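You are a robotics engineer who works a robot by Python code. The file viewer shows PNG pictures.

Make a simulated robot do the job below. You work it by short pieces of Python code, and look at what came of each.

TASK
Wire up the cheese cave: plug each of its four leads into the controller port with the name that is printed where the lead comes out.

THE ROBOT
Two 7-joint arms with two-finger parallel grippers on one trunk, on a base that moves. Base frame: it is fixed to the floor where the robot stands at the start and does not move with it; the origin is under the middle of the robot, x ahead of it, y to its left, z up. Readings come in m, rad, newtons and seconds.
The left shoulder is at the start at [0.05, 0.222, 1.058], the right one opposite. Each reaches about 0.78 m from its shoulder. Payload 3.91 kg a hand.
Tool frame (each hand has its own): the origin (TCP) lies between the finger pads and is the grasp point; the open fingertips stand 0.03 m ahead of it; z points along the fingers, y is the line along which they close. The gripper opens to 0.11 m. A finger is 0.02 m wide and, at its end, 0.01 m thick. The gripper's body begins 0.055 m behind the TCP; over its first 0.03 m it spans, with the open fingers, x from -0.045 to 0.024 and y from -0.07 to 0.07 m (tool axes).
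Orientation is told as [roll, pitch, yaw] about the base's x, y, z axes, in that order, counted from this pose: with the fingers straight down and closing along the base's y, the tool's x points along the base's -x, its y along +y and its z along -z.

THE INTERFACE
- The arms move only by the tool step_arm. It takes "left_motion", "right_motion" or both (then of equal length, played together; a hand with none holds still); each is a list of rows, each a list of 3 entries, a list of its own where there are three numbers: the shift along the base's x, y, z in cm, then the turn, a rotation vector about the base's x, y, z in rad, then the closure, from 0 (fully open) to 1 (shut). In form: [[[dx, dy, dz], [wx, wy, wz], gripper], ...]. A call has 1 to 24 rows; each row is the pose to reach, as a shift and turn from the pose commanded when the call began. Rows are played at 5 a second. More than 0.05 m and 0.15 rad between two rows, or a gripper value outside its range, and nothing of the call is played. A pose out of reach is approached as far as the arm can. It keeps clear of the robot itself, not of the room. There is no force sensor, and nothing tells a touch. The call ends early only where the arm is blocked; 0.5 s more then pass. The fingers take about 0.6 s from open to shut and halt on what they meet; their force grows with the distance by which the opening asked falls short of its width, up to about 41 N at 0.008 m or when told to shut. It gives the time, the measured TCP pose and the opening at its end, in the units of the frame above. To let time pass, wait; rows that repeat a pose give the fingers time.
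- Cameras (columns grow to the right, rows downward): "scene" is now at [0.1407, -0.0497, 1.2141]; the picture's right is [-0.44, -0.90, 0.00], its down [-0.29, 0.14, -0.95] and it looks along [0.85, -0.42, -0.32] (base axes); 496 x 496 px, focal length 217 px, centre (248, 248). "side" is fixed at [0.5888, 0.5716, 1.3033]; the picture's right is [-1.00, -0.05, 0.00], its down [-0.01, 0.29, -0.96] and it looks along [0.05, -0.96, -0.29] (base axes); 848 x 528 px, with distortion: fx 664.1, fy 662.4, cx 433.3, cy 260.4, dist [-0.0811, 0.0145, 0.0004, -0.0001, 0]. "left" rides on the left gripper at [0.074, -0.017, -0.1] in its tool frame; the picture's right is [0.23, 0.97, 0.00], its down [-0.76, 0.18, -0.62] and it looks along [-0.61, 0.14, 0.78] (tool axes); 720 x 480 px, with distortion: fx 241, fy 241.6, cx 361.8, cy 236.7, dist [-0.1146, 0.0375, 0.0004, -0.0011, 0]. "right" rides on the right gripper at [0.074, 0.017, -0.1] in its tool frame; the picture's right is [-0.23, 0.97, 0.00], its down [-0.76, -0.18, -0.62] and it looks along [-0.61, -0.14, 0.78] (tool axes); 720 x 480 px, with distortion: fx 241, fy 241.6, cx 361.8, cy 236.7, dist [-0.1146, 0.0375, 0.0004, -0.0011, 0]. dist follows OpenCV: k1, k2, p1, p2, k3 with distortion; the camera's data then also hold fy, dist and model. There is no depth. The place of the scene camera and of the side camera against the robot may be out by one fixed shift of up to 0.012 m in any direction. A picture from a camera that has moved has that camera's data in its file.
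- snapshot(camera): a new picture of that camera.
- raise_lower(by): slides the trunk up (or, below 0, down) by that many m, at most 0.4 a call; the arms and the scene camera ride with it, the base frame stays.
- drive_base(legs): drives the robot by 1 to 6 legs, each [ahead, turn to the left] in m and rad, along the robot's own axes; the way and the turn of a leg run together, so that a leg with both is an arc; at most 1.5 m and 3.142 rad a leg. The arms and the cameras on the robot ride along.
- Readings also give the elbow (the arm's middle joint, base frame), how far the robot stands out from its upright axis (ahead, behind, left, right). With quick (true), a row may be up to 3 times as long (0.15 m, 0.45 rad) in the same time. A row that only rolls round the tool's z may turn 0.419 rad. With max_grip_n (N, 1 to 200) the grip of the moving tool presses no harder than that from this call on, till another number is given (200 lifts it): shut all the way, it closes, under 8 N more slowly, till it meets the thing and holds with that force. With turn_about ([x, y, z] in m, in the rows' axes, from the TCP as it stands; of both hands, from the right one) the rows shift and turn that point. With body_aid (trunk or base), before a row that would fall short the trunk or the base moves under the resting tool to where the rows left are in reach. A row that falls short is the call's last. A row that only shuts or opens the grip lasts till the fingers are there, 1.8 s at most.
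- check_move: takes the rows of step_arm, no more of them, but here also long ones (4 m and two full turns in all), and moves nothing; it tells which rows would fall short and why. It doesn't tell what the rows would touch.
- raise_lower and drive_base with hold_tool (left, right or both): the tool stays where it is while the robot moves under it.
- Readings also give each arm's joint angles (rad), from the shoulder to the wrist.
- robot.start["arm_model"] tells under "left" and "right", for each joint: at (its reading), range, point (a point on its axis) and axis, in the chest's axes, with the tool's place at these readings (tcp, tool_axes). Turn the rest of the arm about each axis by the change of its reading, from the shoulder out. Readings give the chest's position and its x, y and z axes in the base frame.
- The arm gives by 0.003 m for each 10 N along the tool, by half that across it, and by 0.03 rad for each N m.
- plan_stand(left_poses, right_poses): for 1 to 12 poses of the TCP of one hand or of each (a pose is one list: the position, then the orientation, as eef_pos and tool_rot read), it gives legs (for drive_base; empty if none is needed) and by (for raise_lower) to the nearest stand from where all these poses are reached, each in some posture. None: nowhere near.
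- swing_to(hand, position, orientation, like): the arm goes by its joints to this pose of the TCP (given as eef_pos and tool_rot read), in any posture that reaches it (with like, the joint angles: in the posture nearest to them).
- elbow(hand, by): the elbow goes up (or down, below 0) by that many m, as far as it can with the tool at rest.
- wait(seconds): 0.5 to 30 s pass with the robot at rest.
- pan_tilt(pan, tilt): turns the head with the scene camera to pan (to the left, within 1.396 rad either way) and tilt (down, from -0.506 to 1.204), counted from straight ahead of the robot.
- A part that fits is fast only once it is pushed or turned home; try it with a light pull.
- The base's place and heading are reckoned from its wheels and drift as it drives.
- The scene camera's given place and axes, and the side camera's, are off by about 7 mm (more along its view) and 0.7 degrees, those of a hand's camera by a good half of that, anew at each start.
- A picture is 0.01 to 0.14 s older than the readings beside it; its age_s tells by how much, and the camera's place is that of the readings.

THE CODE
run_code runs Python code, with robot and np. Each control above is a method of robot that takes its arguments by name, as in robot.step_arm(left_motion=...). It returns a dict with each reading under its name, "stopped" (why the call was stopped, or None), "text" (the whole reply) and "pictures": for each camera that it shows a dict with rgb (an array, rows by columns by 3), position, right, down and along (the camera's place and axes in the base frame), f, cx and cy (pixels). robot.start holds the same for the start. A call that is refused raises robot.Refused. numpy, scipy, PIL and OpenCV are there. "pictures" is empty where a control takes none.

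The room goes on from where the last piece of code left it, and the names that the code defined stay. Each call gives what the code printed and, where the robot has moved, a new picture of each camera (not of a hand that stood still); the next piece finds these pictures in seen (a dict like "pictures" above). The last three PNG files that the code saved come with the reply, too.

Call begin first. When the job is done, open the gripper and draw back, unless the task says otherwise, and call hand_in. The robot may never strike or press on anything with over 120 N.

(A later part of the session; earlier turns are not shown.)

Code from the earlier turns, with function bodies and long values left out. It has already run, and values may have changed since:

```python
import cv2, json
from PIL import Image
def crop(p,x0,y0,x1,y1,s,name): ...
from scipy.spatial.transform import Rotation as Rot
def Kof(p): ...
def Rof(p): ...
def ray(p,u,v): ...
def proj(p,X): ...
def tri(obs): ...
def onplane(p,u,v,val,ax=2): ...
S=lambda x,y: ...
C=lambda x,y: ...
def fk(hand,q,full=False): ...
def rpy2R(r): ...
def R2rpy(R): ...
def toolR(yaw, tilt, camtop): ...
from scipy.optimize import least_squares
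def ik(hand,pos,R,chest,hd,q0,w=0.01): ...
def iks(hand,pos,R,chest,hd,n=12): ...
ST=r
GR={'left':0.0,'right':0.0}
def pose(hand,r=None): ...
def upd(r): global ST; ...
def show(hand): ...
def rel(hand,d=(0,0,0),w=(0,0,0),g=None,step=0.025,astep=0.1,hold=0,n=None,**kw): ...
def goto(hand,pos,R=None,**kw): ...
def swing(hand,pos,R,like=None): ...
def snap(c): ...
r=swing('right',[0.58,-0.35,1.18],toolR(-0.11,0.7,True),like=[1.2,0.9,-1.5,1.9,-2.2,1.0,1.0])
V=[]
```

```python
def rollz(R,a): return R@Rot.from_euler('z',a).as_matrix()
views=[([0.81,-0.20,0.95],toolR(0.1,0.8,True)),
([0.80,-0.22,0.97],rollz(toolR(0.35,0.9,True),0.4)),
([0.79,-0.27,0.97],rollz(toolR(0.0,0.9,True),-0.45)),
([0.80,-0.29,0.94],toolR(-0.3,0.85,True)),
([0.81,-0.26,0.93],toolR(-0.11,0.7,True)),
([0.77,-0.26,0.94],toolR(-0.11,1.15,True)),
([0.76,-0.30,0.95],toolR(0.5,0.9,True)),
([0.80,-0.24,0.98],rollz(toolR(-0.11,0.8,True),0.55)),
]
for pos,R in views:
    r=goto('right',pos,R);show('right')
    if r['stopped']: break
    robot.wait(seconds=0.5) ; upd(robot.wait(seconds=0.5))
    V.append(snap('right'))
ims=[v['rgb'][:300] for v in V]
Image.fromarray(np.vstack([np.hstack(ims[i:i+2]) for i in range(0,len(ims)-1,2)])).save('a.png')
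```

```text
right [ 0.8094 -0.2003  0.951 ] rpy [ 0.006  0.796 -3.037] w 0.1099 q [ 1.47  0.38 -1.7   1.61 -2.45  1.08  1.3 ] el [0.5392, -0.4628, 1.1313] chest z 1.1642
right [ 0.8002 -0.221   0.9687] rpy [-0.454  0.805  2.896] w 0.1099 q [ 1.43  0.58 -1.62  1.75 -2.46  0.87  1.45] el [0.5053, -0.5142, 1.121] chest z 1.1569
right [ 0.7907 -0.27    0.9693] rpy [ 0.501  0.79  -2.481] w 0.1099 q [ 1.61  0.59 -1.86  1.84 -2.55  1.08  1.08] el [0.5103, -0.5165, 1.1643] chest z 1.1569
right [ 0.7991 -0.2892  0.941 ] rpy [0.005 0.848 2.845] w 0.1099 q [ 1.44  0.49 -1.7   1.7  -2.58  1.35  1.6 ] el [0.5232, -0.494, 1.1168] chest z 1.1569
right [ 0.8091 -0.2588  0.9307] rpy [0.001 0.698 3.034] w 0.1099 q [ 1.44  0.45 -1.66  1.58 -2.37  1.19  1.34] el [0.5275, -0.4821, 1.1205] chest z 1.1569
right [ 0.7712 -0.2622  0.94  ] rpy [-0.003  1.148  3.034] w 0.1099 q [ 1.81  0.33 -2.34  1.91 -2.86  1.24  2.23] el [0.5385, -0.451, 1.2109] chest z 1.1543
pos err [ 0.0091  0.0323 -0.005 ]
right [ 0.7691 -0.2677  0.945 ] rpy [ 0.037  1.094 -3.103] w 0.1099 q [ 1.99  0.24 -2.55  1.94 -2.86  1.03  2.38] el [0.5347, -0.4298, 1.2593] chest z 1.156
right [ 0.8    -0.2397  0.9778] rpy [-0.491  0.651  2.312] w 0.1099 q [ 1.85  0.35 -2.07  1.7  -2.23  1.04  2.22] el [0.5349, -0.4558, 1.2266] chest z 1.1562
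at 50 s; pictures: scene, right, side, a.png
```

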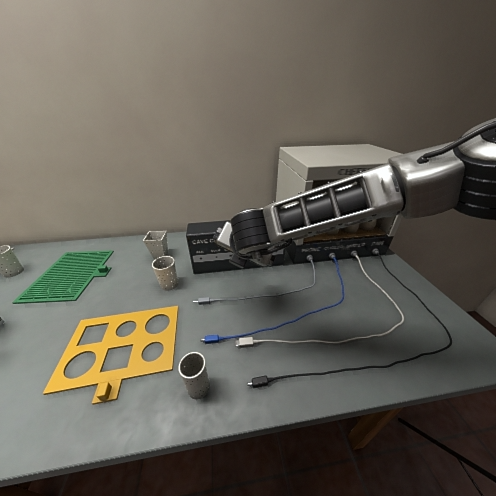

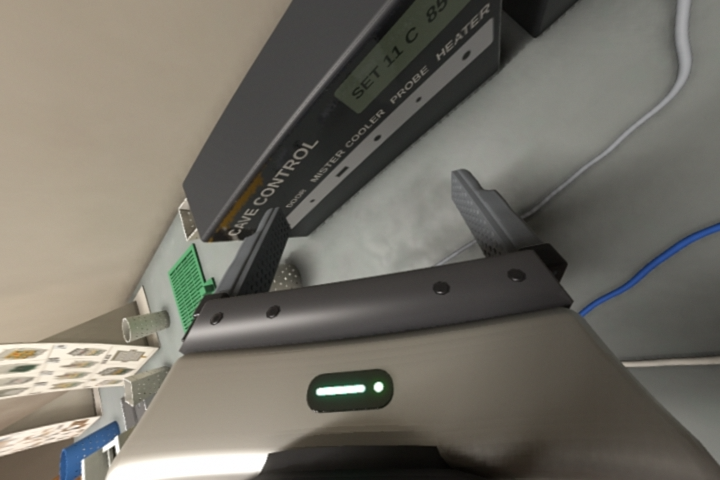

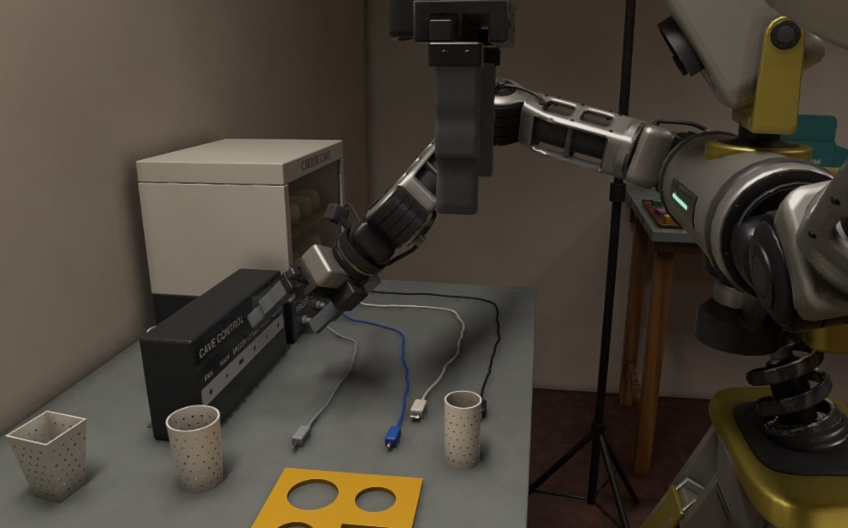

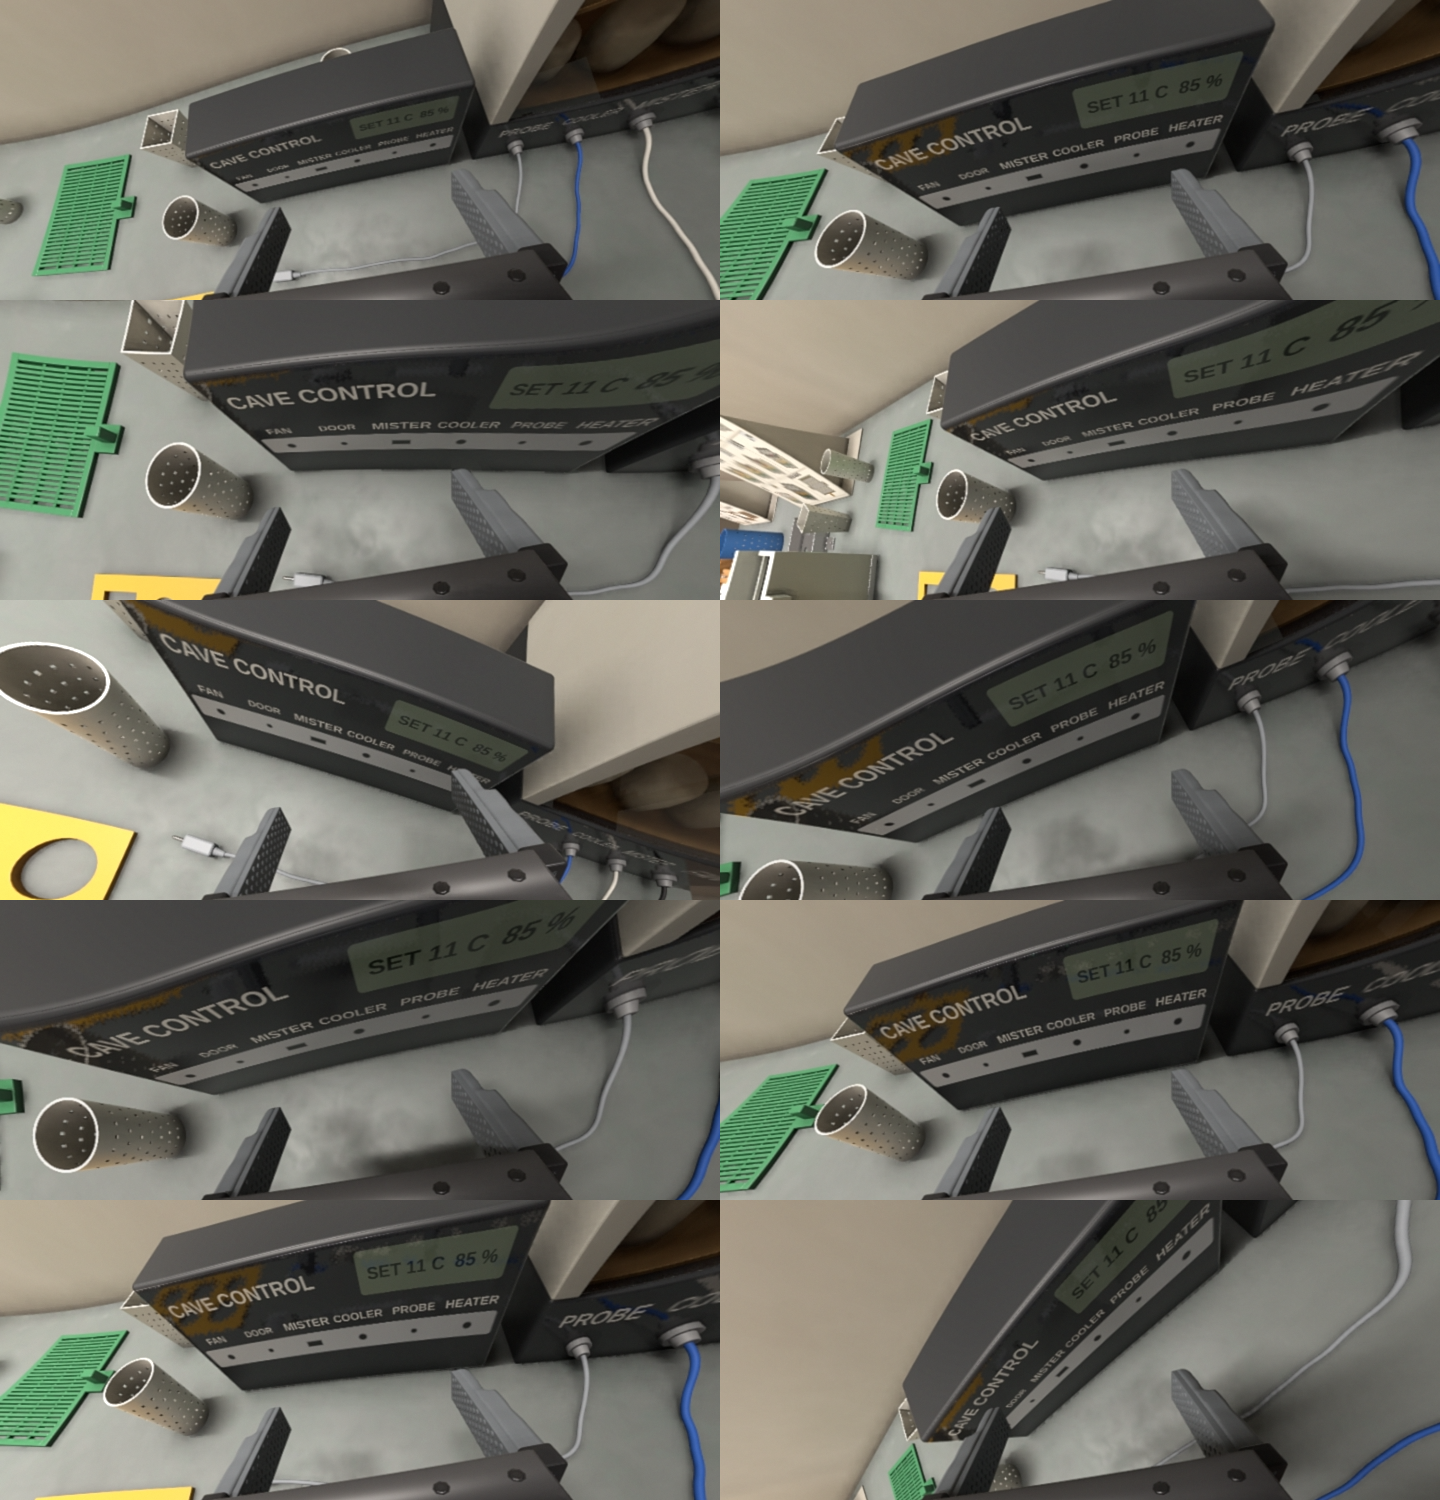

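```python
def blob(p,u,v,rad=6,it=3):
    g=p['rgb'].astype(float).mean(2)
    s=4;R_=rad+3
    for _ in range(it):
        patch=cv2.getRectSubPix(g.astype(np.float32),(2*R_+1,2*R_+1),(float(u),float(v)))
        big=cv2.resize(patch,None,fx=s,fy=s,interpolation=cv2.INTER_CUBIC)
        yy,xx=np.mgrid[:big.shape[0],:big.shape[1]];xx=(xx+.5)/s-.5-R_;yy=(yy+.5)/s-.5-R_
        rr=np.hypot(xx,yy)
        bg=np.percentile(big[rr<rad],75);m=rr<2.5;mn=big[m].min()
        th=bg-0.35*(bg-mn)
        n,lab=cv2.connectedComponents((big<th).astype(np.uint8))
        idx=np.argmin(np.where(m,big,1e9));L=lab.flat[idx]
        w=(th-big)*(lab==L);w=np.minimum(w,0.4*(bg-mn))
        u+=(w*xx).sum()/w.sum();v+=(w*yy).sum()/w.sum()
    return u,v,(lab==L).sum()/s/s
init=[[(254,184),(287,177),(321,169),(357,160),(394,153),(432,144)],
[(226,198),(268,188),(314,177),(364,166),(416,155),(470,144)],
[(291,146),(344,143),(401,142),(461,141),(522,142),(585,143)],
[(311,160),(350,152),(396,143),(452,133),(518,122),(601,106)],
[(221,111),(269,124),(318,139),(366,155),(412,171),None],
[(168,224),(211,205),(257,183),(307,161),(360,138),(415,116)],
[(190,176),(240,162),(296,147),(359,131),(426,117),(494,102)],
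[(226,175),(266,165),(310,153),(357,142),(407,131),(458,121)],
[(231,157),(271,150),(315,143),(363,137),(414,131),(467,125)],
[None,(312,201),(342,172),(377,138),(418,99),(466,55)]]
OBS=[]
for i,row in enumerate(init):
    out=[]
    for j,uv in enumerate(row):
        if uv is None: continue
        u,v,a=blob(V[i],*uv,rad=9 if j==2 else 6);OBS.append((i,j,u,v));out.append((round(u-uv[0],1),round(v-uv[1],1),round(a)))
    print(i,np.array(out).tolist())
PT0=np.array([tri([(V[i],u,v) for i,jj,u,v in OBS if jj==j])[0] for j in range(6)]);print(PT0)
def corr(p,c):
    q=dict(p);Rc=Rof(p)
    q['position']=np.array(p['position'])+Rc.T@c[:3]
    Rn=Rot.from_rotvec(c[3:6]).as_matrix()@Rc
    q['right'],q['down'],q['along']=Rn
    if len(c)>6: q['f']=p['f']*(1+c[6]);q['fy']=p['fy']*(1+c[6]);q['cx']=p['cx']+c[7];q['cy']=p['cy']+c[8]
    return q
def res(x,nc):
    c=x[:nc];pts=x[nc:].reshape(-1,3);cs=[corr(v,c) for v in V]
    return np.r_[np.concatenate([proj(cs[i],pts[j])-(u,v) for i,j,u,v in OBS]),c[:3]/0.004*0.3,c[3:6]/0.007*0.3]
for nc in (6,9):
    s=least_squares(res,np.r_[np.zeros(nc),PT0.ravel()],args=(nc,),x_scale='jac')
    e=res(s.x,nc)[:-6].reshape(-1,2)
    print(nc,s.x[:nc],'rms',e.std(),'before',res(np.r_[np.zeros(nc),PT0.ravel()],nc)[:-6].std());print(s.x[nc:].reshape(-1,3))
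    print([e[[k for k,o in enumerate(OBS) if o[0]==i]].mean(0).round(2).tolist() for i in range(len(V))])
    if nc==6: CR=s.x[:6].copy();PORT=s.x[6:].reshape(-1,3).copy();print('sd',np.sqrt(np.diag(np.linalg.inv(s.jac.T@s.jac)))[:9]*e.std())
for v in V: print(v['R'].T@(v['position']-v['tcp']), (v['R'].T@v['along']))
```

```text
0 [[0.6, 0.5, 16.0], [-0.3, -0.4, 11.0], [-0.1, -0.6, 37.0], [-0.2, 0.3, 17.0], [0.2, -0.8, 12.0], [0.4, 0.4, 18.0]]
1 [[-0.0, 0.2, 25.0], [-0.2, -0.2, 15.0], [-0.1, -0.2, 73.0], [-0.4, -0.4, 36.0], [0.1, -0.4, 20.0], [-0.2, 0.0, 39.0]]
2 [[0.3, -0.7, 28.0], [-0.2, 0.1, 17.0], [-0.2, -0.4, 76.0], [-0.4, 0.4, 38.0], [-0.3, 0.1, 21.0], [-0.0, -0.4, 45.0]]
3 [[-0.3, 0.1, 17.0], [-0.5, -0.2, 14.0], [0.2, -0.3, 63.0], [-0.3, -0.3, 38.0], [-0.5, -0.2, 26.0], [-0.7, 0.8, 80.0]]
4 [[-0.4, 0.2, 29.0], [0.2, 1.3, 17.0], [-0.2, 0.9, 64.0], [-0.3, -0.0, 29.0], [-0.1, -0.6, 15.0]]
5 [[0.7, -0.2, 27.0], [-0.6, -0.9, 17.0], [-0.7, -0.2, 76.0], [-0.7, -0.4, 39.0], [-0.2, 0.0, 20.0], [-0.0, -0.1, 41.0]]
6 [[-0.1, -0.5, 30.0], [-0.2, -0.6, 20.0], [0.4, -0.9, 84.0], [-0.4, -0.2, 45.0], [-0.7, -0.8, 24.0], [-0.3, 0.5, 49.0]]
7 [[-0.5, -0.1, 29.0], [-0.5, -0.7, 18.0], [-0.5, 0.1, 81.0], [-0.4, -0.1, 41.0], [-0.6, 0.1, 21.0], [-0.5, -0.2, 44.0]]
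8 [[0.0, -0.5, 27.0], [-0.3, -0.2, 16.0], [-0.3, -0.1, 77.0], [-0.5, -0.7, 39.0], [-0.5, -0.8, 21.0], [-0.5, -0.4, 44.0]]
9 [[-0.1, -0.6, 12.0], [-0.1, -0.9, 51.0], [0.0, -0.5, 29.0], [0.2, 0.1, 20.0], [-0.0, -0.1, 48.0]]
[[ 0.8907 -0.1425  0.9073]
 [ 0.8852 -0.1857  0.9077]
 [ 0.8801 -0.2287  0.9078]
 [ 0.8748 -0.2712  0.9083]
 [ 0.8697 -0.3135  0.9085]
 [ 0.8648 -0.3556  0.9084]]
6 [-0.0044  0.0012 -0.0073  0.0039 -0.0093 -0.0058] rms 0.5400563365179768 before 1.442655715405649
[[ 0.8905 -0.139   0.91  ]
 [ 0.8851 -0.1827  0.9101]
 [ 0.8799 -0.2264  0.9103]
 [ 0.8744 -0.2699  0.9108]
 [ 0.869  -0.3132  0.9113]
 [ 0.8637 -0.3565  0.9116]]
[[0.76, 0.17], [0.4, 0.51], [0.47, 0.56], [-0.45, 0.14], [-0.51, -0.63], [0.46, 0.62], [-0.58, -0.83], [0.17, -0.36], [0.08, 0.21], [-0.67, -0.52]]
sd [0.0005 0.0006 0.0004 0.0021 0.0019 0.0018 0.0007 0.0006 0.0008]
9 [-0.0056  0.0013 -0.0079 -0.0136  0.0038 -0.0026  0.0071 -4.6827 -4.4767] rms 0.4508943928495648 before 1.442655715405649
[[ 0.89   -0.1384  0.91  ]
 [ 0.8847 -0.1824  0.9101]
 [ 0.8796 -0.2262  0.9102]
 [ 0.8743 -0.2697  0.9106]
 [ 0.869  -0.3131  0.9107]
 [ 0.8642 -0.3565  0.9105]]
[[0.3, -0.02], [0.22, 0.43], [0.54, 0.49], [-0.36, 0.11], [-0.55, -0.63], [0.64, 0.52], [-0.28, -0.69], [0.03, -0.32], [-0.04, 0.27], [-0.7, -0.31]]
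[ 0.0752  0.0173 -0.1008] [-0.6051 -0.1402  0.7837]
[ 0.0751  0.017  -0.101 ] [-0.608  -0.1407  0.7813]
[ 0.0753  0.0172 -0.1002] [-0.6058 -0.139   0.7834]
[ 0.0742  0.018  -0.0987] [-0.606  -0.1414  0.7827]
[ 0.0748  0.0176 -0.1002] [-0.6081 -0.1413  0.7812]
[ 0.0737  0.0164 -0.0998] [-0.6063 -0.1414  0.7825]
[ 0.0745  0.0174 -0.0993] [-0.607  -0.1411  0.782 ]
[ 0.0744  0.017  -0.1008] [-0.607 -0.141  0.782]
[ 0.0735  0.0167 -0.098 ] [-0.6068 -0.1414  0.7821]
[ 0.0739  0.018  -0.0995] [-0.6088 -0.141   0.7807]
at 50 s; pictures: none, as the robot has not moved
```

```python
r=robot.snapshot(camera='right');print([k for k in r.keys()]);print(r['text'])
for i in range(3):
    a=robot.wait(seconds=0.5);b=robot.snapshot(camera='right')['pictures']['right'];print(a['right_eef_pos'],a['right_tool_rot'],a['right_joint angles'],b['position'],b['along'])
Tc=np.mean([v['R'].T@(v['position']-v['tcp']) for v in V],0)
Rc_=Rot.from_matrix([Rof(v)@v['R'] for v in V]).mean().as_matrix()
print(Tc,Rc_)
def fromtcp(v):
    q=dict(v);q['position']=v['tcp']+v['R']@Tc;q['right'],q['down'],q['along']=Rc_@v['R'].T;return q
V0=V;V=[fromtcp(v) for v in V0]
s=least_squares(res,np.r_[np.zeros(6),PT0.ravel()],args=(6,),x_scale='jac');e=res(s.x,6)[:-6].reshape(-1,2);print(s.x[:6],e.std());print(s.x[6:].reshape(-1,3))
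print([e[[k for k,o in enumerate(OBS) if o[0]==i]].mean(0).round(2).tolist() for i in range(len(V))])
V=V0
```

```text
['stopped', 'text', 'taken', 'pictures']
taken
[0.8, -0.2398, 0.9779] [-0.49, 0.653, 2.312] [1.847, 0.353, -2.072, 1.696, -2.234, 1.045, 2.215] [ 0.7609 -0.2899  1.0858] [ 0.2916  0.4098 -0.8643]
[0.8, -0.2397, 0.9778] [-0.49, 0.653, 2.312] [1.847, 0.353, -2.072, 1.696, -2.234, 1.045, 2.215] [ 0.7609 -0.2898  1.0858] [ 0.2916  0.4098 -0.8643]
[0.8, -0.2397, 0.9778] [-0.49, 0.653, 2.313] [1.847, 0.353, -2.072, 1.696, -2.234, 1.045, 2.215] [ 0.7609 -0.2898  1.0858] [ 0.2915  0.4098 -0.8643]
[ 0.0745  0.0173 -0.0998] [[-0.2273  0.9738 -0.001 ]
 [-0.7616 -0.1784 -0.623 ]
 [-0.6069 -0.1408  0.7822]]
[-0.0029  0.0028 -0.009  -0.0001 -0.01    0.0005] 0.5703125801124481
[[ 0.8884 -0.1401  0.9111]
 [ 0.8834 -0.1838  0.9112]
 [ 0.8785 -0.2275  0.9112]
 [ 0.8734 -0.2712  0.9116]
 [ 0.8684 -0.3148  0.9119]
 [ 0.8634 -0.3586  0.9121]]
[[0.88, -0.68], [0.01, 0.35], [0.67, 0.12], [-0.71, 0.31], [-0.15, 0.13], [0.08, 0.79], [-0.05, -1.14], [-0.07, -0.28], [-0.26, 0.63], [-0.14, -0.27]]
at 51 s; pictures: scene, side
```

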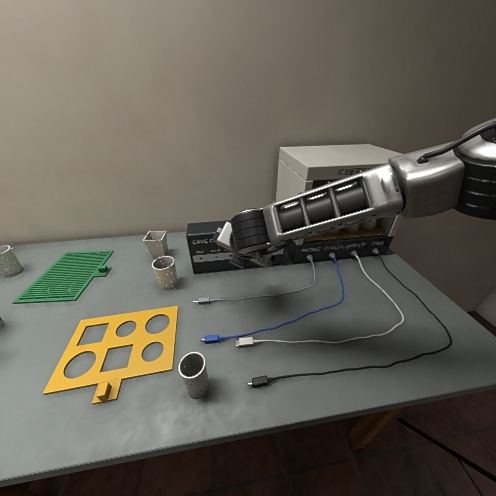

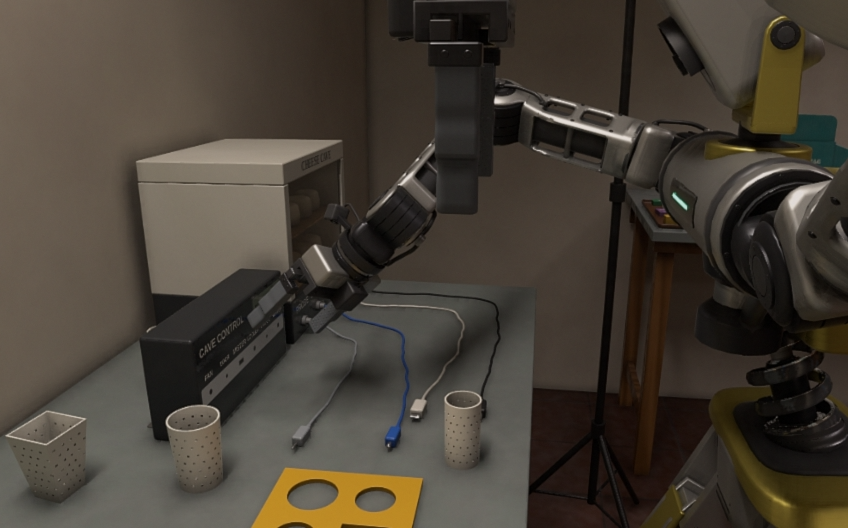

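```python
NOM={'right':(np.array([0.0745,0.0173,-0.0998]),Rc_.copy())}
def avgpose(v,hand='right'):
    T,Rc=NOM[hand]
    R2=Rof(v).T@Rc
    R=Rot.from_matrix([v['R'],R2]).mean().as_matrix()
    t2=np.array(v['position'])-R2@T
    q=dict(v);q['tcp']=(v['tcp']+t2)/2;q['R']=R
    q['position']=q['tcp']+R@T;q['right'],q['down'],q['along']=Rc@R.T
    return q
V=[avgpose(v) for v in V0]
s=least_squares(res,np.r_[np.zeros(6),PT0.ravel()],args=(6,),x_scale='jac');e=res(s.x,6)[:-6].reshape(-1,2);print(s.x[:6],e.std());print(s.x[6:].reshape(-1,3))
CR=s.x[:6].copy();PORT=s.x[6:].reshape(-1,3).copy()
print(np.linalg.norm(np.diff(PORT,axis=0),axis=1))
d=PORT[0]-PORT[5];print('yaw',np.arctan2(-d[0],d[1]))
def overlay(p,pts,box,s,name=None,col=(255,0,0),lines=()):
    x0,y0,x1,y1=box
    im=cv2.resize(np.ascontiguousarray(p['rgb'][y0:y1,x0:x1]),None,fx=s,fy=s,interpolation=cv2.INTER_CUBIC)
    f=lambda X:tuple(int(round(a)) for a in ((proj(p,X)-(x0,y0)+0.5)*s-0.5))
    for X in pts: cv2.drawMarker(im,f(X),col,cv2.MARKER_CROSS,10,1)
    for a,b in lines: cv2.line(im,f(a),f(b),(0,255,0),1)
    if name: Image.fromarray(im).save(name)
    return im
v=V[1];tips=[v['tcp']+v['R']@np.array([a,b,0.03]) for a in(-.01,.01) for b in (-.055,.055)]
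a=overlay(corr(v,CR),tips,(230,140,530,270),5);b=overlay(v,tips,(230,140,530,270),5)
Image.fromarray(np.vstack([a,b])).save('a.png')
```

```text
[-0.0037  0.002  -0.0081  0.0019 -0.0097 -0.0026] 0.49718182119557175
[[ 0.8894 -0.1396  0.9105]
 [ 0.8843 -0.1832  0.9106]
 [ 0.8792 -0.227   0.9108]
 [ 0.8739 -0.2705  0.9112]
 [ 0.8686 -0.314   0.9116]
 [ 0.8636 -0.3576  0.9119]]
[0.044  0.044  0.0439 0.0438 0.0438]
yaw -0.11812691530332851
at 51 s; pictures: a.png
```

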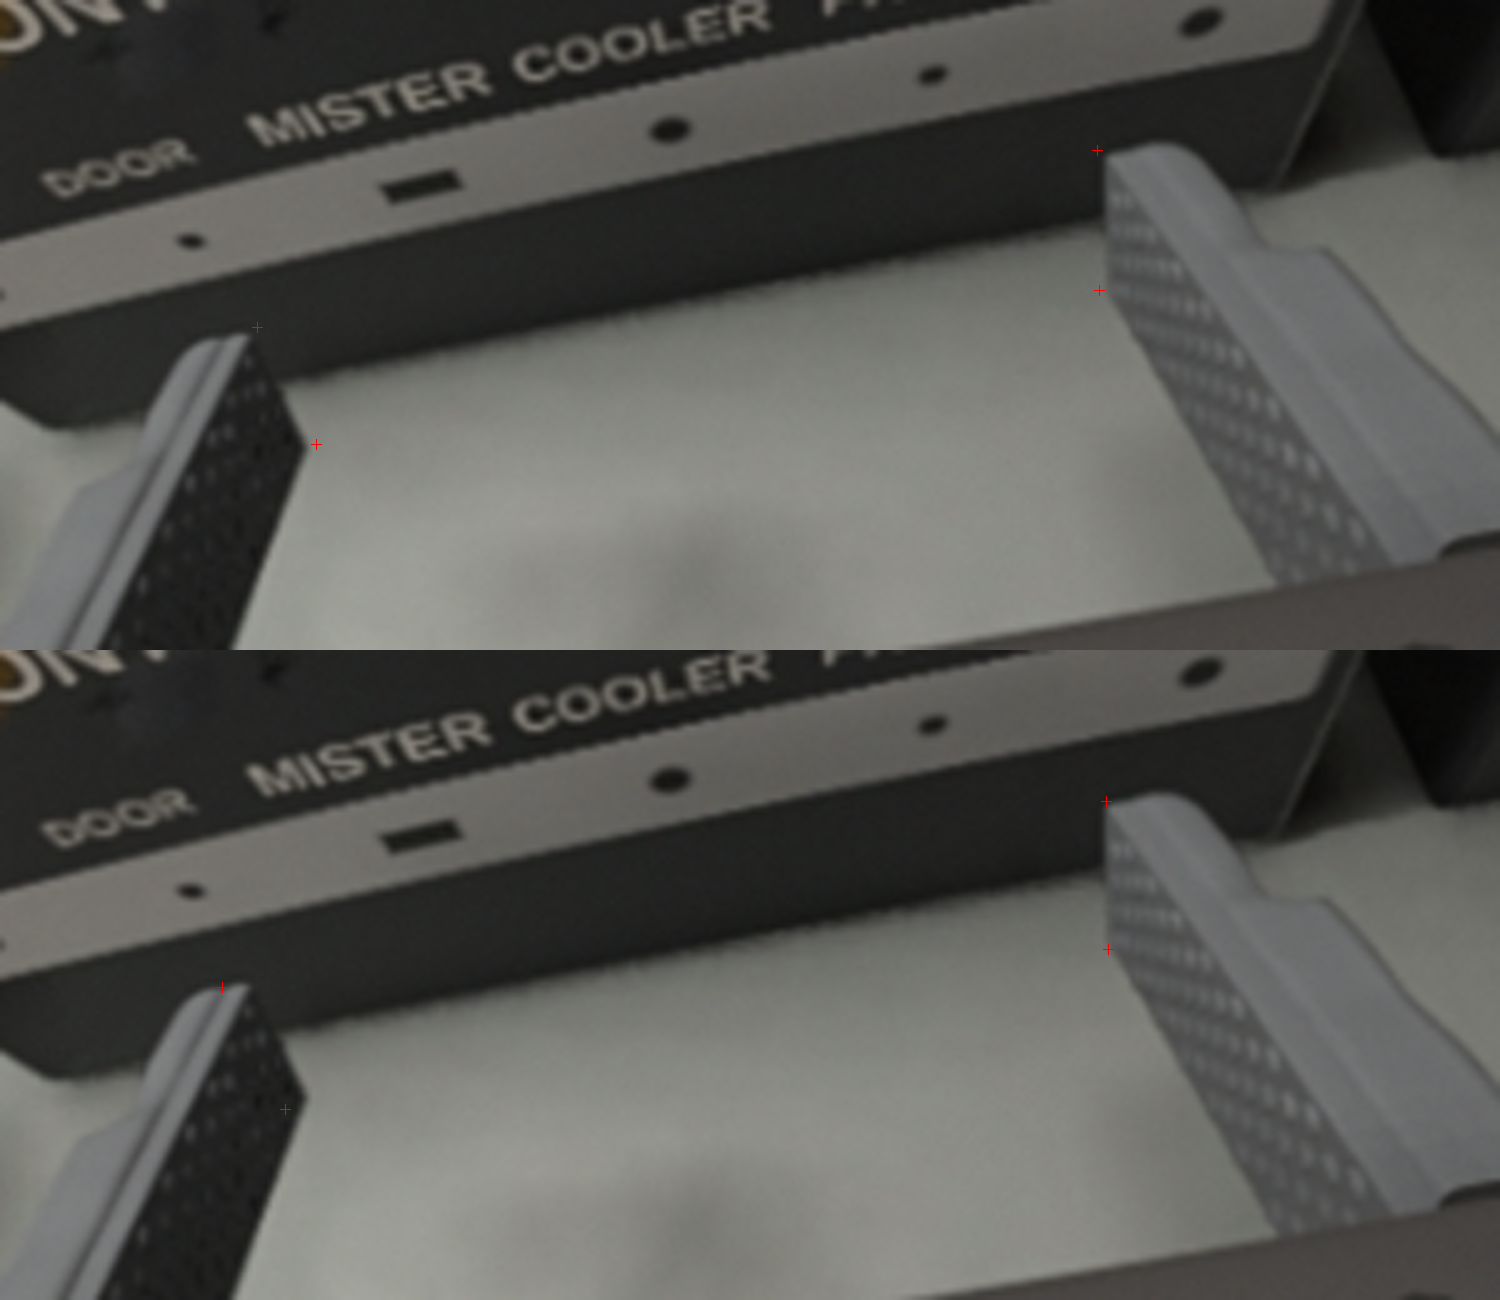

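```python
YAW=-0.118;NV=np.array([np.cos(YAW),np.sin(YAW),0]);LV=np.array([-np.sin(YAW),np.cos(YAW),0]);UP=np.array([0,0,1.])
TILT=0.785
def chk(hand,way):
    p,Rc=pose(hand);rows=[]
    for pos,R in way: rows.append([((np.array(pos)-p)*100).tolist(),Rot.from_matrix(R@Rc.T).as_rotvec().tolist(),GR[hand]])
    r=robot.check_move(**{hand+'_motion':rows});print(r['text'])
def rs():
    upd(robot.wait(seconds=0.5));return corr(avgpose(snap('right')),CR)
goto('right',[0.76,-0.26,1.0],toolR(-0.11,TILT,True),g=0.55);show('right')
chk('right',[([0.76,-0.22,1.0],toolR(0.7,TILT,True)),([0.77,-0.19,0.97],toolR(1.4,TILT,True)),([0.78,-0.155,0.88],toolR(1.4,TILT,True))])
```

```text
right [ 0.7604 -0.2612  0.9996] rpy [-0.003  0.783  3.035] w 0.0489 q [ 2.03  0.42 -2.19  1.9  -2.18  1.02  1.76] el [0.5079, -0.4733, 1.267] chest z 1.1561
every row is in reach
at 53 s; pictures: scene, right, side
```

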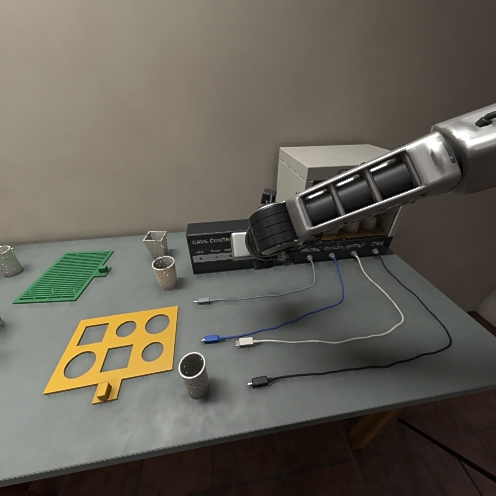

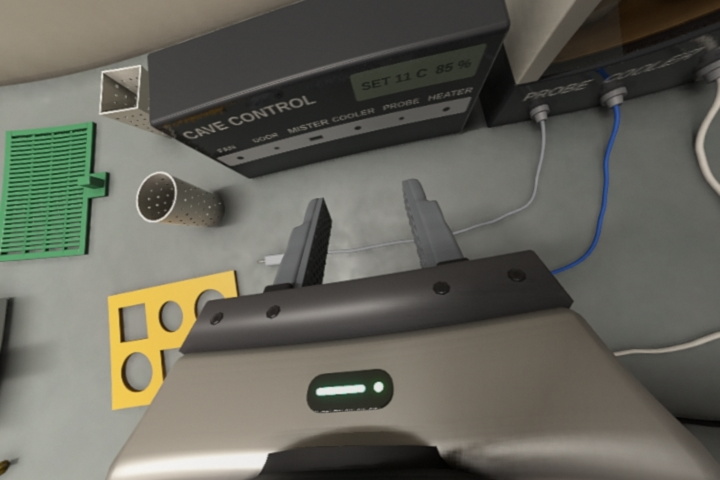

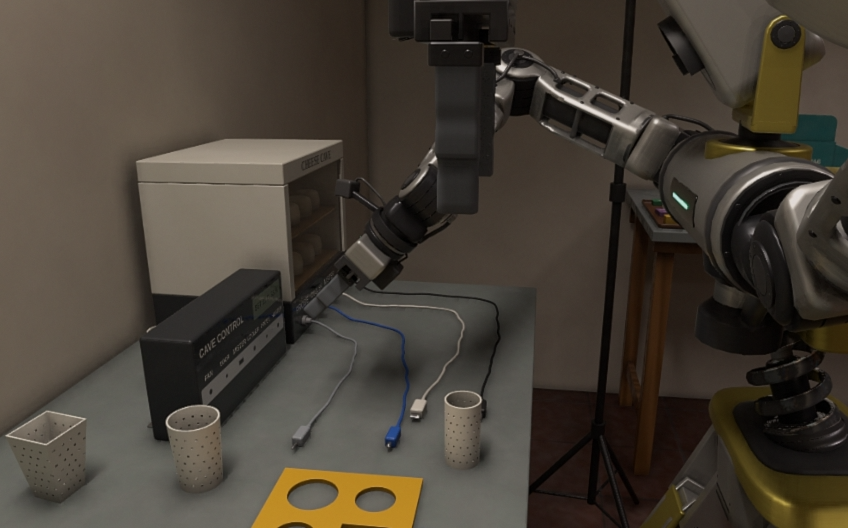

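```python
goto('right',[0.74,-0.22,1.0],toolR(0.7,TILT,True));show('right')
goto('right',[0.74,-0.18,0.94],toolR(1.2,TILT,True));show('right')
G=[rs()]
goto('right',[0.778,-0.17,0.915],toolR(1.35,TILT,True));show('right')
G.append(rs())
def zoom(p,X,h=45,s=8):
    u,v=np.round(proj(p,X)).astype(int);x0=max(0,u-h);y0=max(0,v-h)
    im=cv2.resize(np.ascontiguousarray(p['rgb'][y0:y0+2*h,x0:x0+2*h]),None,fx=s,fy=s,interpolation=cv2.INTER_CUBIC)
    print('zoom origin',x0,y0,'scale',s)
    return im,(lambda a,b:(p,x0+(a+.5)/s-.5,y0+(b+.5)/s-.5))
Z=[zoom(g,[0.785,-0.135,0.856],50,7) for g in G]
Image.fromarray(np.hstack([z[0] for z in Z])).save('a.png')
```

```text
right [ 0.7407 -0.218   1.0016] rpy [ 0.005  0.787 -2.438] w 0.0489 q [ 2.    0.6  -2.19  1.9  -1.9   0.44  0.77] el [0.4841, -0.5205, 1.2526] chest z 1.156
right [ 0.7391 -0.1814  0.9397] rpy [-0.01   0.79  -1.944] w 0.0489 q [ 1.6   0.58 -1.89  1.62 -1.16  0.53 -0.54] el [0.5124, -0.516, 1.1574] chest z 1.1563
pos err [ 0.0031 -0.0001  0.0004]
right [ 0.7811 -0.1701  0.9154] rpy [ 0.007  0.779 -1.788] w 0.0489 q [ 1.44  0.43 -1.73  1.26 -1.    0.75 -0.94] el [0.5307, -0.4769, 1.1149] chest z 1.1563
zoom origin 346 122 scale 7
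zoom origin 314 146 scale 7
at 58 s; pictures: scene, right, side, a.png
```

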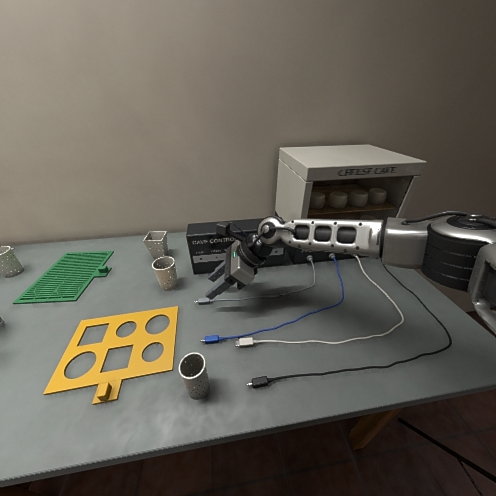

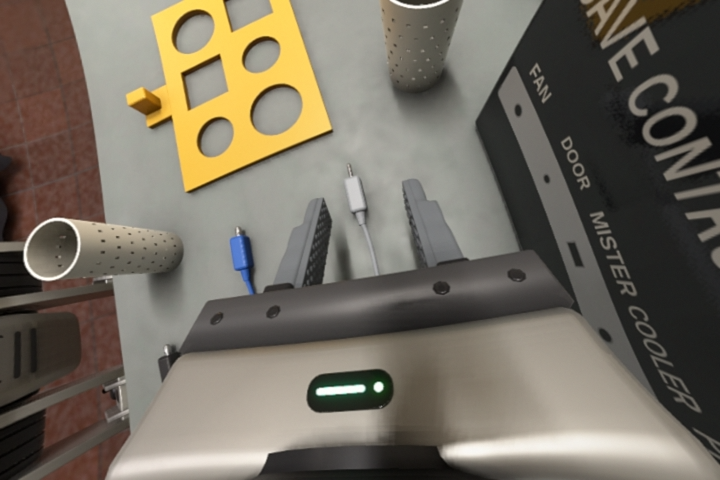

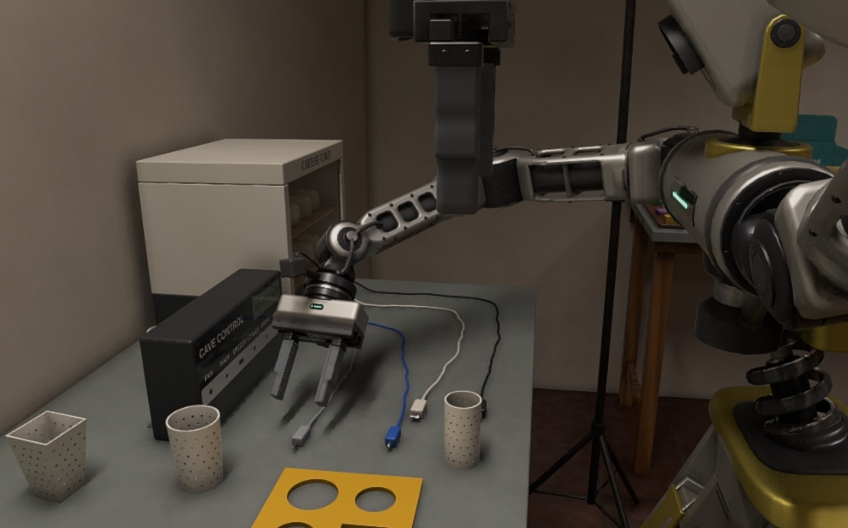

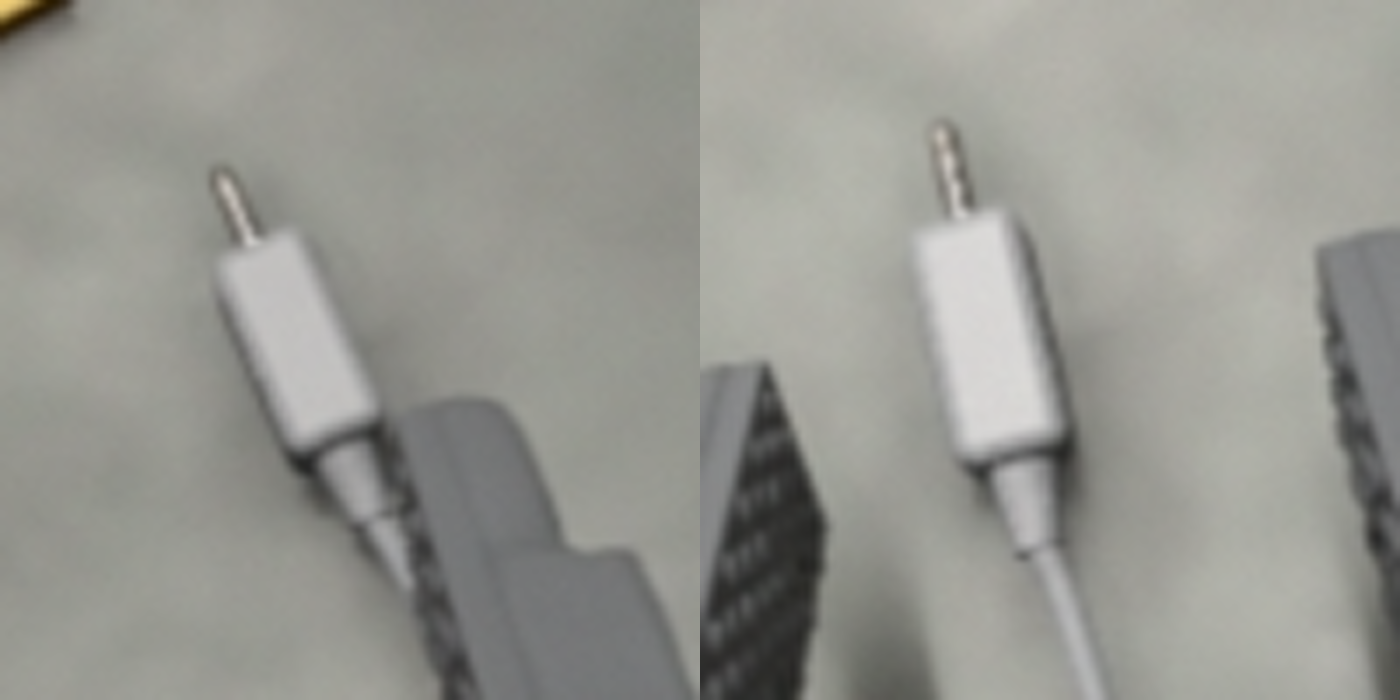

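```python
a,b=Z[0][1],Z[1][1]
for k,(u1,u2) in {'tip':((220,166),(940,120)),'FL':((217,261),(913,232)),'FR':((294,228),(1006,208)),'BL':((295,452),(958,455)),'BR':((381,413),(1064,432)),'relief end':((370,514),(1036,551))}.items():
    print(k,*tri([a(*u1),b(u2[0]-700,u2[1])]))
Vc=[corr(v,CR) for v in V]
print('ctl bottom L',tri([(Vc[2],292,170),(Vc[7],240,209),(Vc[8],244,190),(G[1],475,125),(Vc[0],259,203)]))
print('ctl bottom R',tri([(Vc[1],486,176),(Vc[7],481,161),(Vc[8],487,166),(Vc[0],460,164),(Vc[5],446,141)]))
Image.fromarray(G[0]['rgb']).save('a.png')
```

```text
tip [ 0.7834 -0.1038  0.8587] [0.0, 0.0]
FL [ 0.7755 -0.1168  0.8625] [0.0, 0.0]
FR [ 0.7865 -0.1181  0.861 ] [0.0002, 0.0002]
BL [ 0.7705 -0.1437  0.862 ] [0.0004, 0.0004]
BR [ 0.7825 -0.1456  0.8612] [0.0, 0.0]
relief end [ 0.7743 -0.1566  0.8618] [0.0004, 0.0004]
ctl bottom L (array([ 0.8941, -0.1142,  0.854 ]), [0.0004, 0.0013, 0.0011, 0.002, 0.004])
ctl bottom R (array([ 0.863 , -0.3942,  0.8488]), [0.0053, 0.0017, 0.002, 0.0083, 0.0008])
at 58 s; pictures: a.png
```

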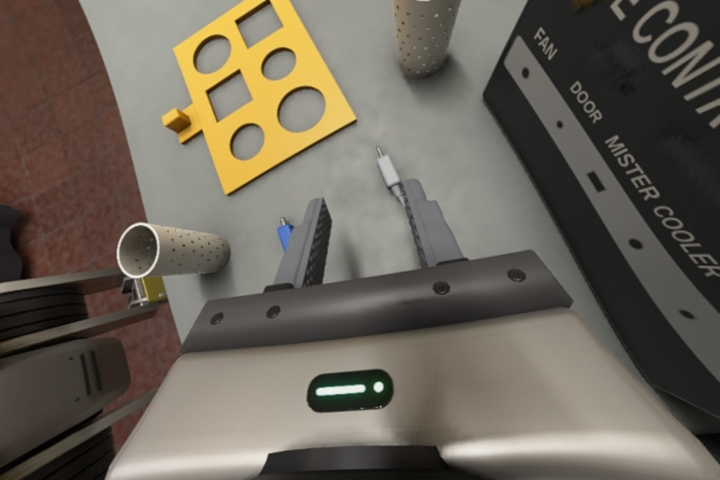

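```python
def ortho(p,o,ex,ey,nx,ny,res_):
    xs=(np.arange(nx)-nx/2+.5)*res_;ys=(np.arange(ny)-ny/2+.5)*res_
    X=np.array(o)+xs[None,:,None]*np.array(ex)+ys[:,None,None]*np.array(ey)
    K,D=Kof(p);c=(X.reshape(-1,3)-p['position'])@Rof(p).T
    x=c[:,0]/c[:,2];y=c[:,1]/c[:,2];r2=x*x+y*y;k=1+D[0]*r2+D[1]*r2*r2
    xd=x*k+2*D[2]*x*y+D[3]*(r2+2*x*x);yd=y*k+D[2]*(r2+2*y*y)+2*D[3]*x*y
    u=(K[0,0]*xd+K[0,2]).reshape(ny,nx).astype(np.float32);v=(K[1,1]*yd+K[1,2]).reshape(ny,nx).astype(np.float32)
    return cv2.remap(p['rgb'],u,v,cv2.INTER_CUBIC)
# controller's foot line and yellow plate corner, rectified
rows=[]
for z in (0.847,0.851,0.855):
    rows.append(np.hstack([ortho(v,PORT[2]*[1,1,0]+[0,0,z]+LV*0.06,-LV,-NV,280,160,0.0005) for v in (Vc[2],Vc[7],Vc[4],G[0],G[1])]))
    rows[-1][80,:,0]=255
Image.fromarray(np.vstack(rows)).save('a.png')
# vertical face rectified
im=np.vstack([ortho(v,PORT[2]-UP*0.025,-LV,-UP,1400,380,0.00025) for v in (Vc[2],Vc[7],Vc[8])])
for k in range(3):
    for z in (0.85,0.86): im[k*380+int(190+(PORT[2][2]-0.025-z)/0.00025),::4]=(255,0,0)
Image.fromarray(im).save('b.png')
```

```text
at 58 s; pictures: a.png, b.png
```

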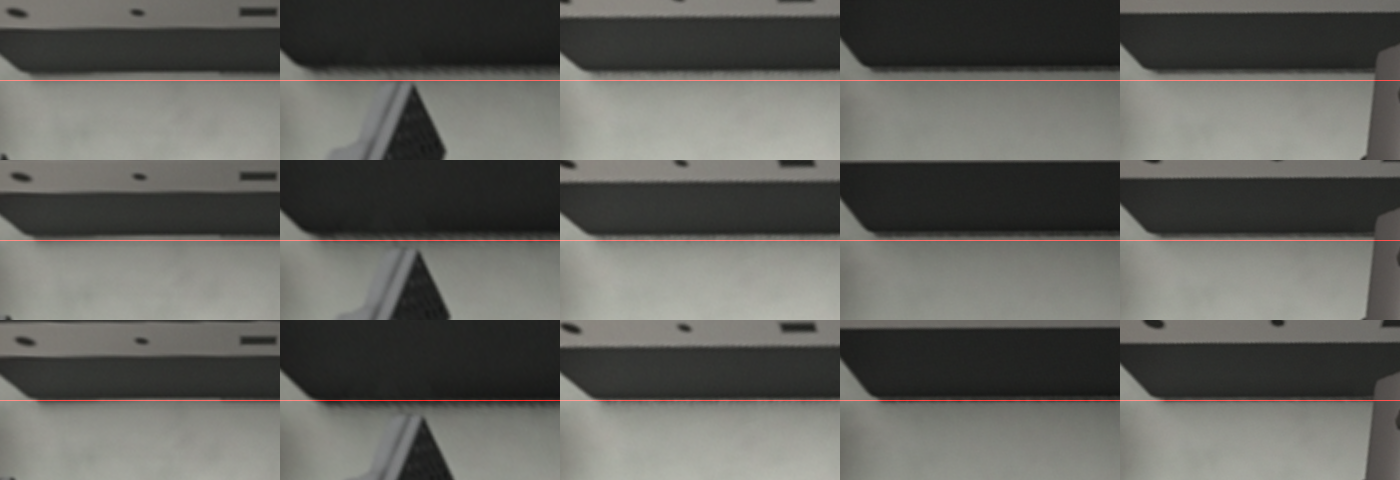

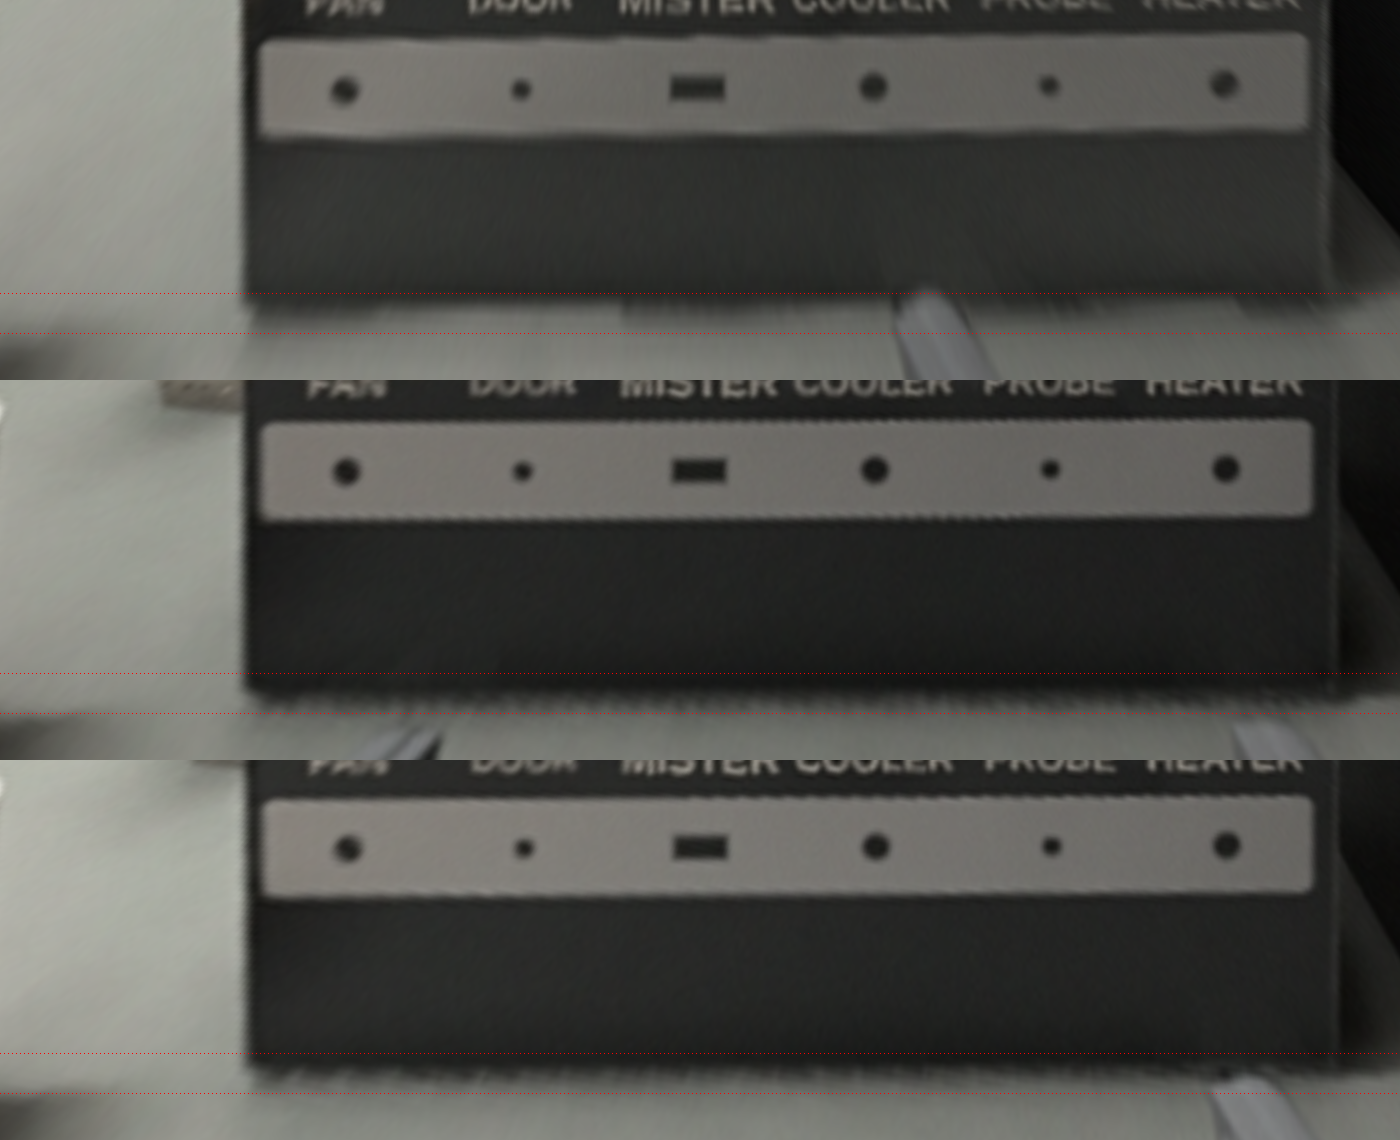

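```python
def hv(y): return np.array([np.cos(y),np.sin(y),0])
def grasp_pose(front,yaw,back=0.0325,z=0.8825):
    p=np.array([front[0],front[1],z])-hv(yaw)*back;return p,toolR(yaw,TILT,True)
gp,gR=grasp_pose((0.781,-0.1172),1.405)
goto('right',gp+[0,0,0.018],gR,g=0.68);upd(robot.wait(seconds=0.5));show('right')
goto('right',gp+[0,0,0.003],gR,step=0.008);show('right')
g=rs();G.append(g);print(g['tcp'],gp)
Z=[zoom(g,[0.779,-0.13,0.86],70,6)]
sd=snap('side');z2=zoom(sd,[0.779,-0.13,0.87],70,6)
Image.fromarray(np.hstack([Z[0][0],z2[0]])).save('a.png')
```

```text
right [ 0.7732 -0.1489  0.9016] rpy [-0.005  0.789 -1.742] w 0.0351 q [ 1.4   0.37 -1.71  1.22 -1.    0.76 -0.99] el [0.5352, -0.4616, 1.1073] chest z 1.1563
right [ 0.7755 -0.1491  0.8838] rpy [ 0.004  0.785 -1.735] w 0.0351 q [ 1.36  0.36 -1.71  1.18 -1.    0.76 -1.02] el [0.5343, -0.4562, 1.098] chest z 1.1562
[ 0.7755 -0.149   0.8838] [ 0.7756 -0.1493  0.8825]
zoom origin 296 134 scale 6
zoom origin 235 362 scale 6
at 61 s; pictures: scene, right, side, a.png
```

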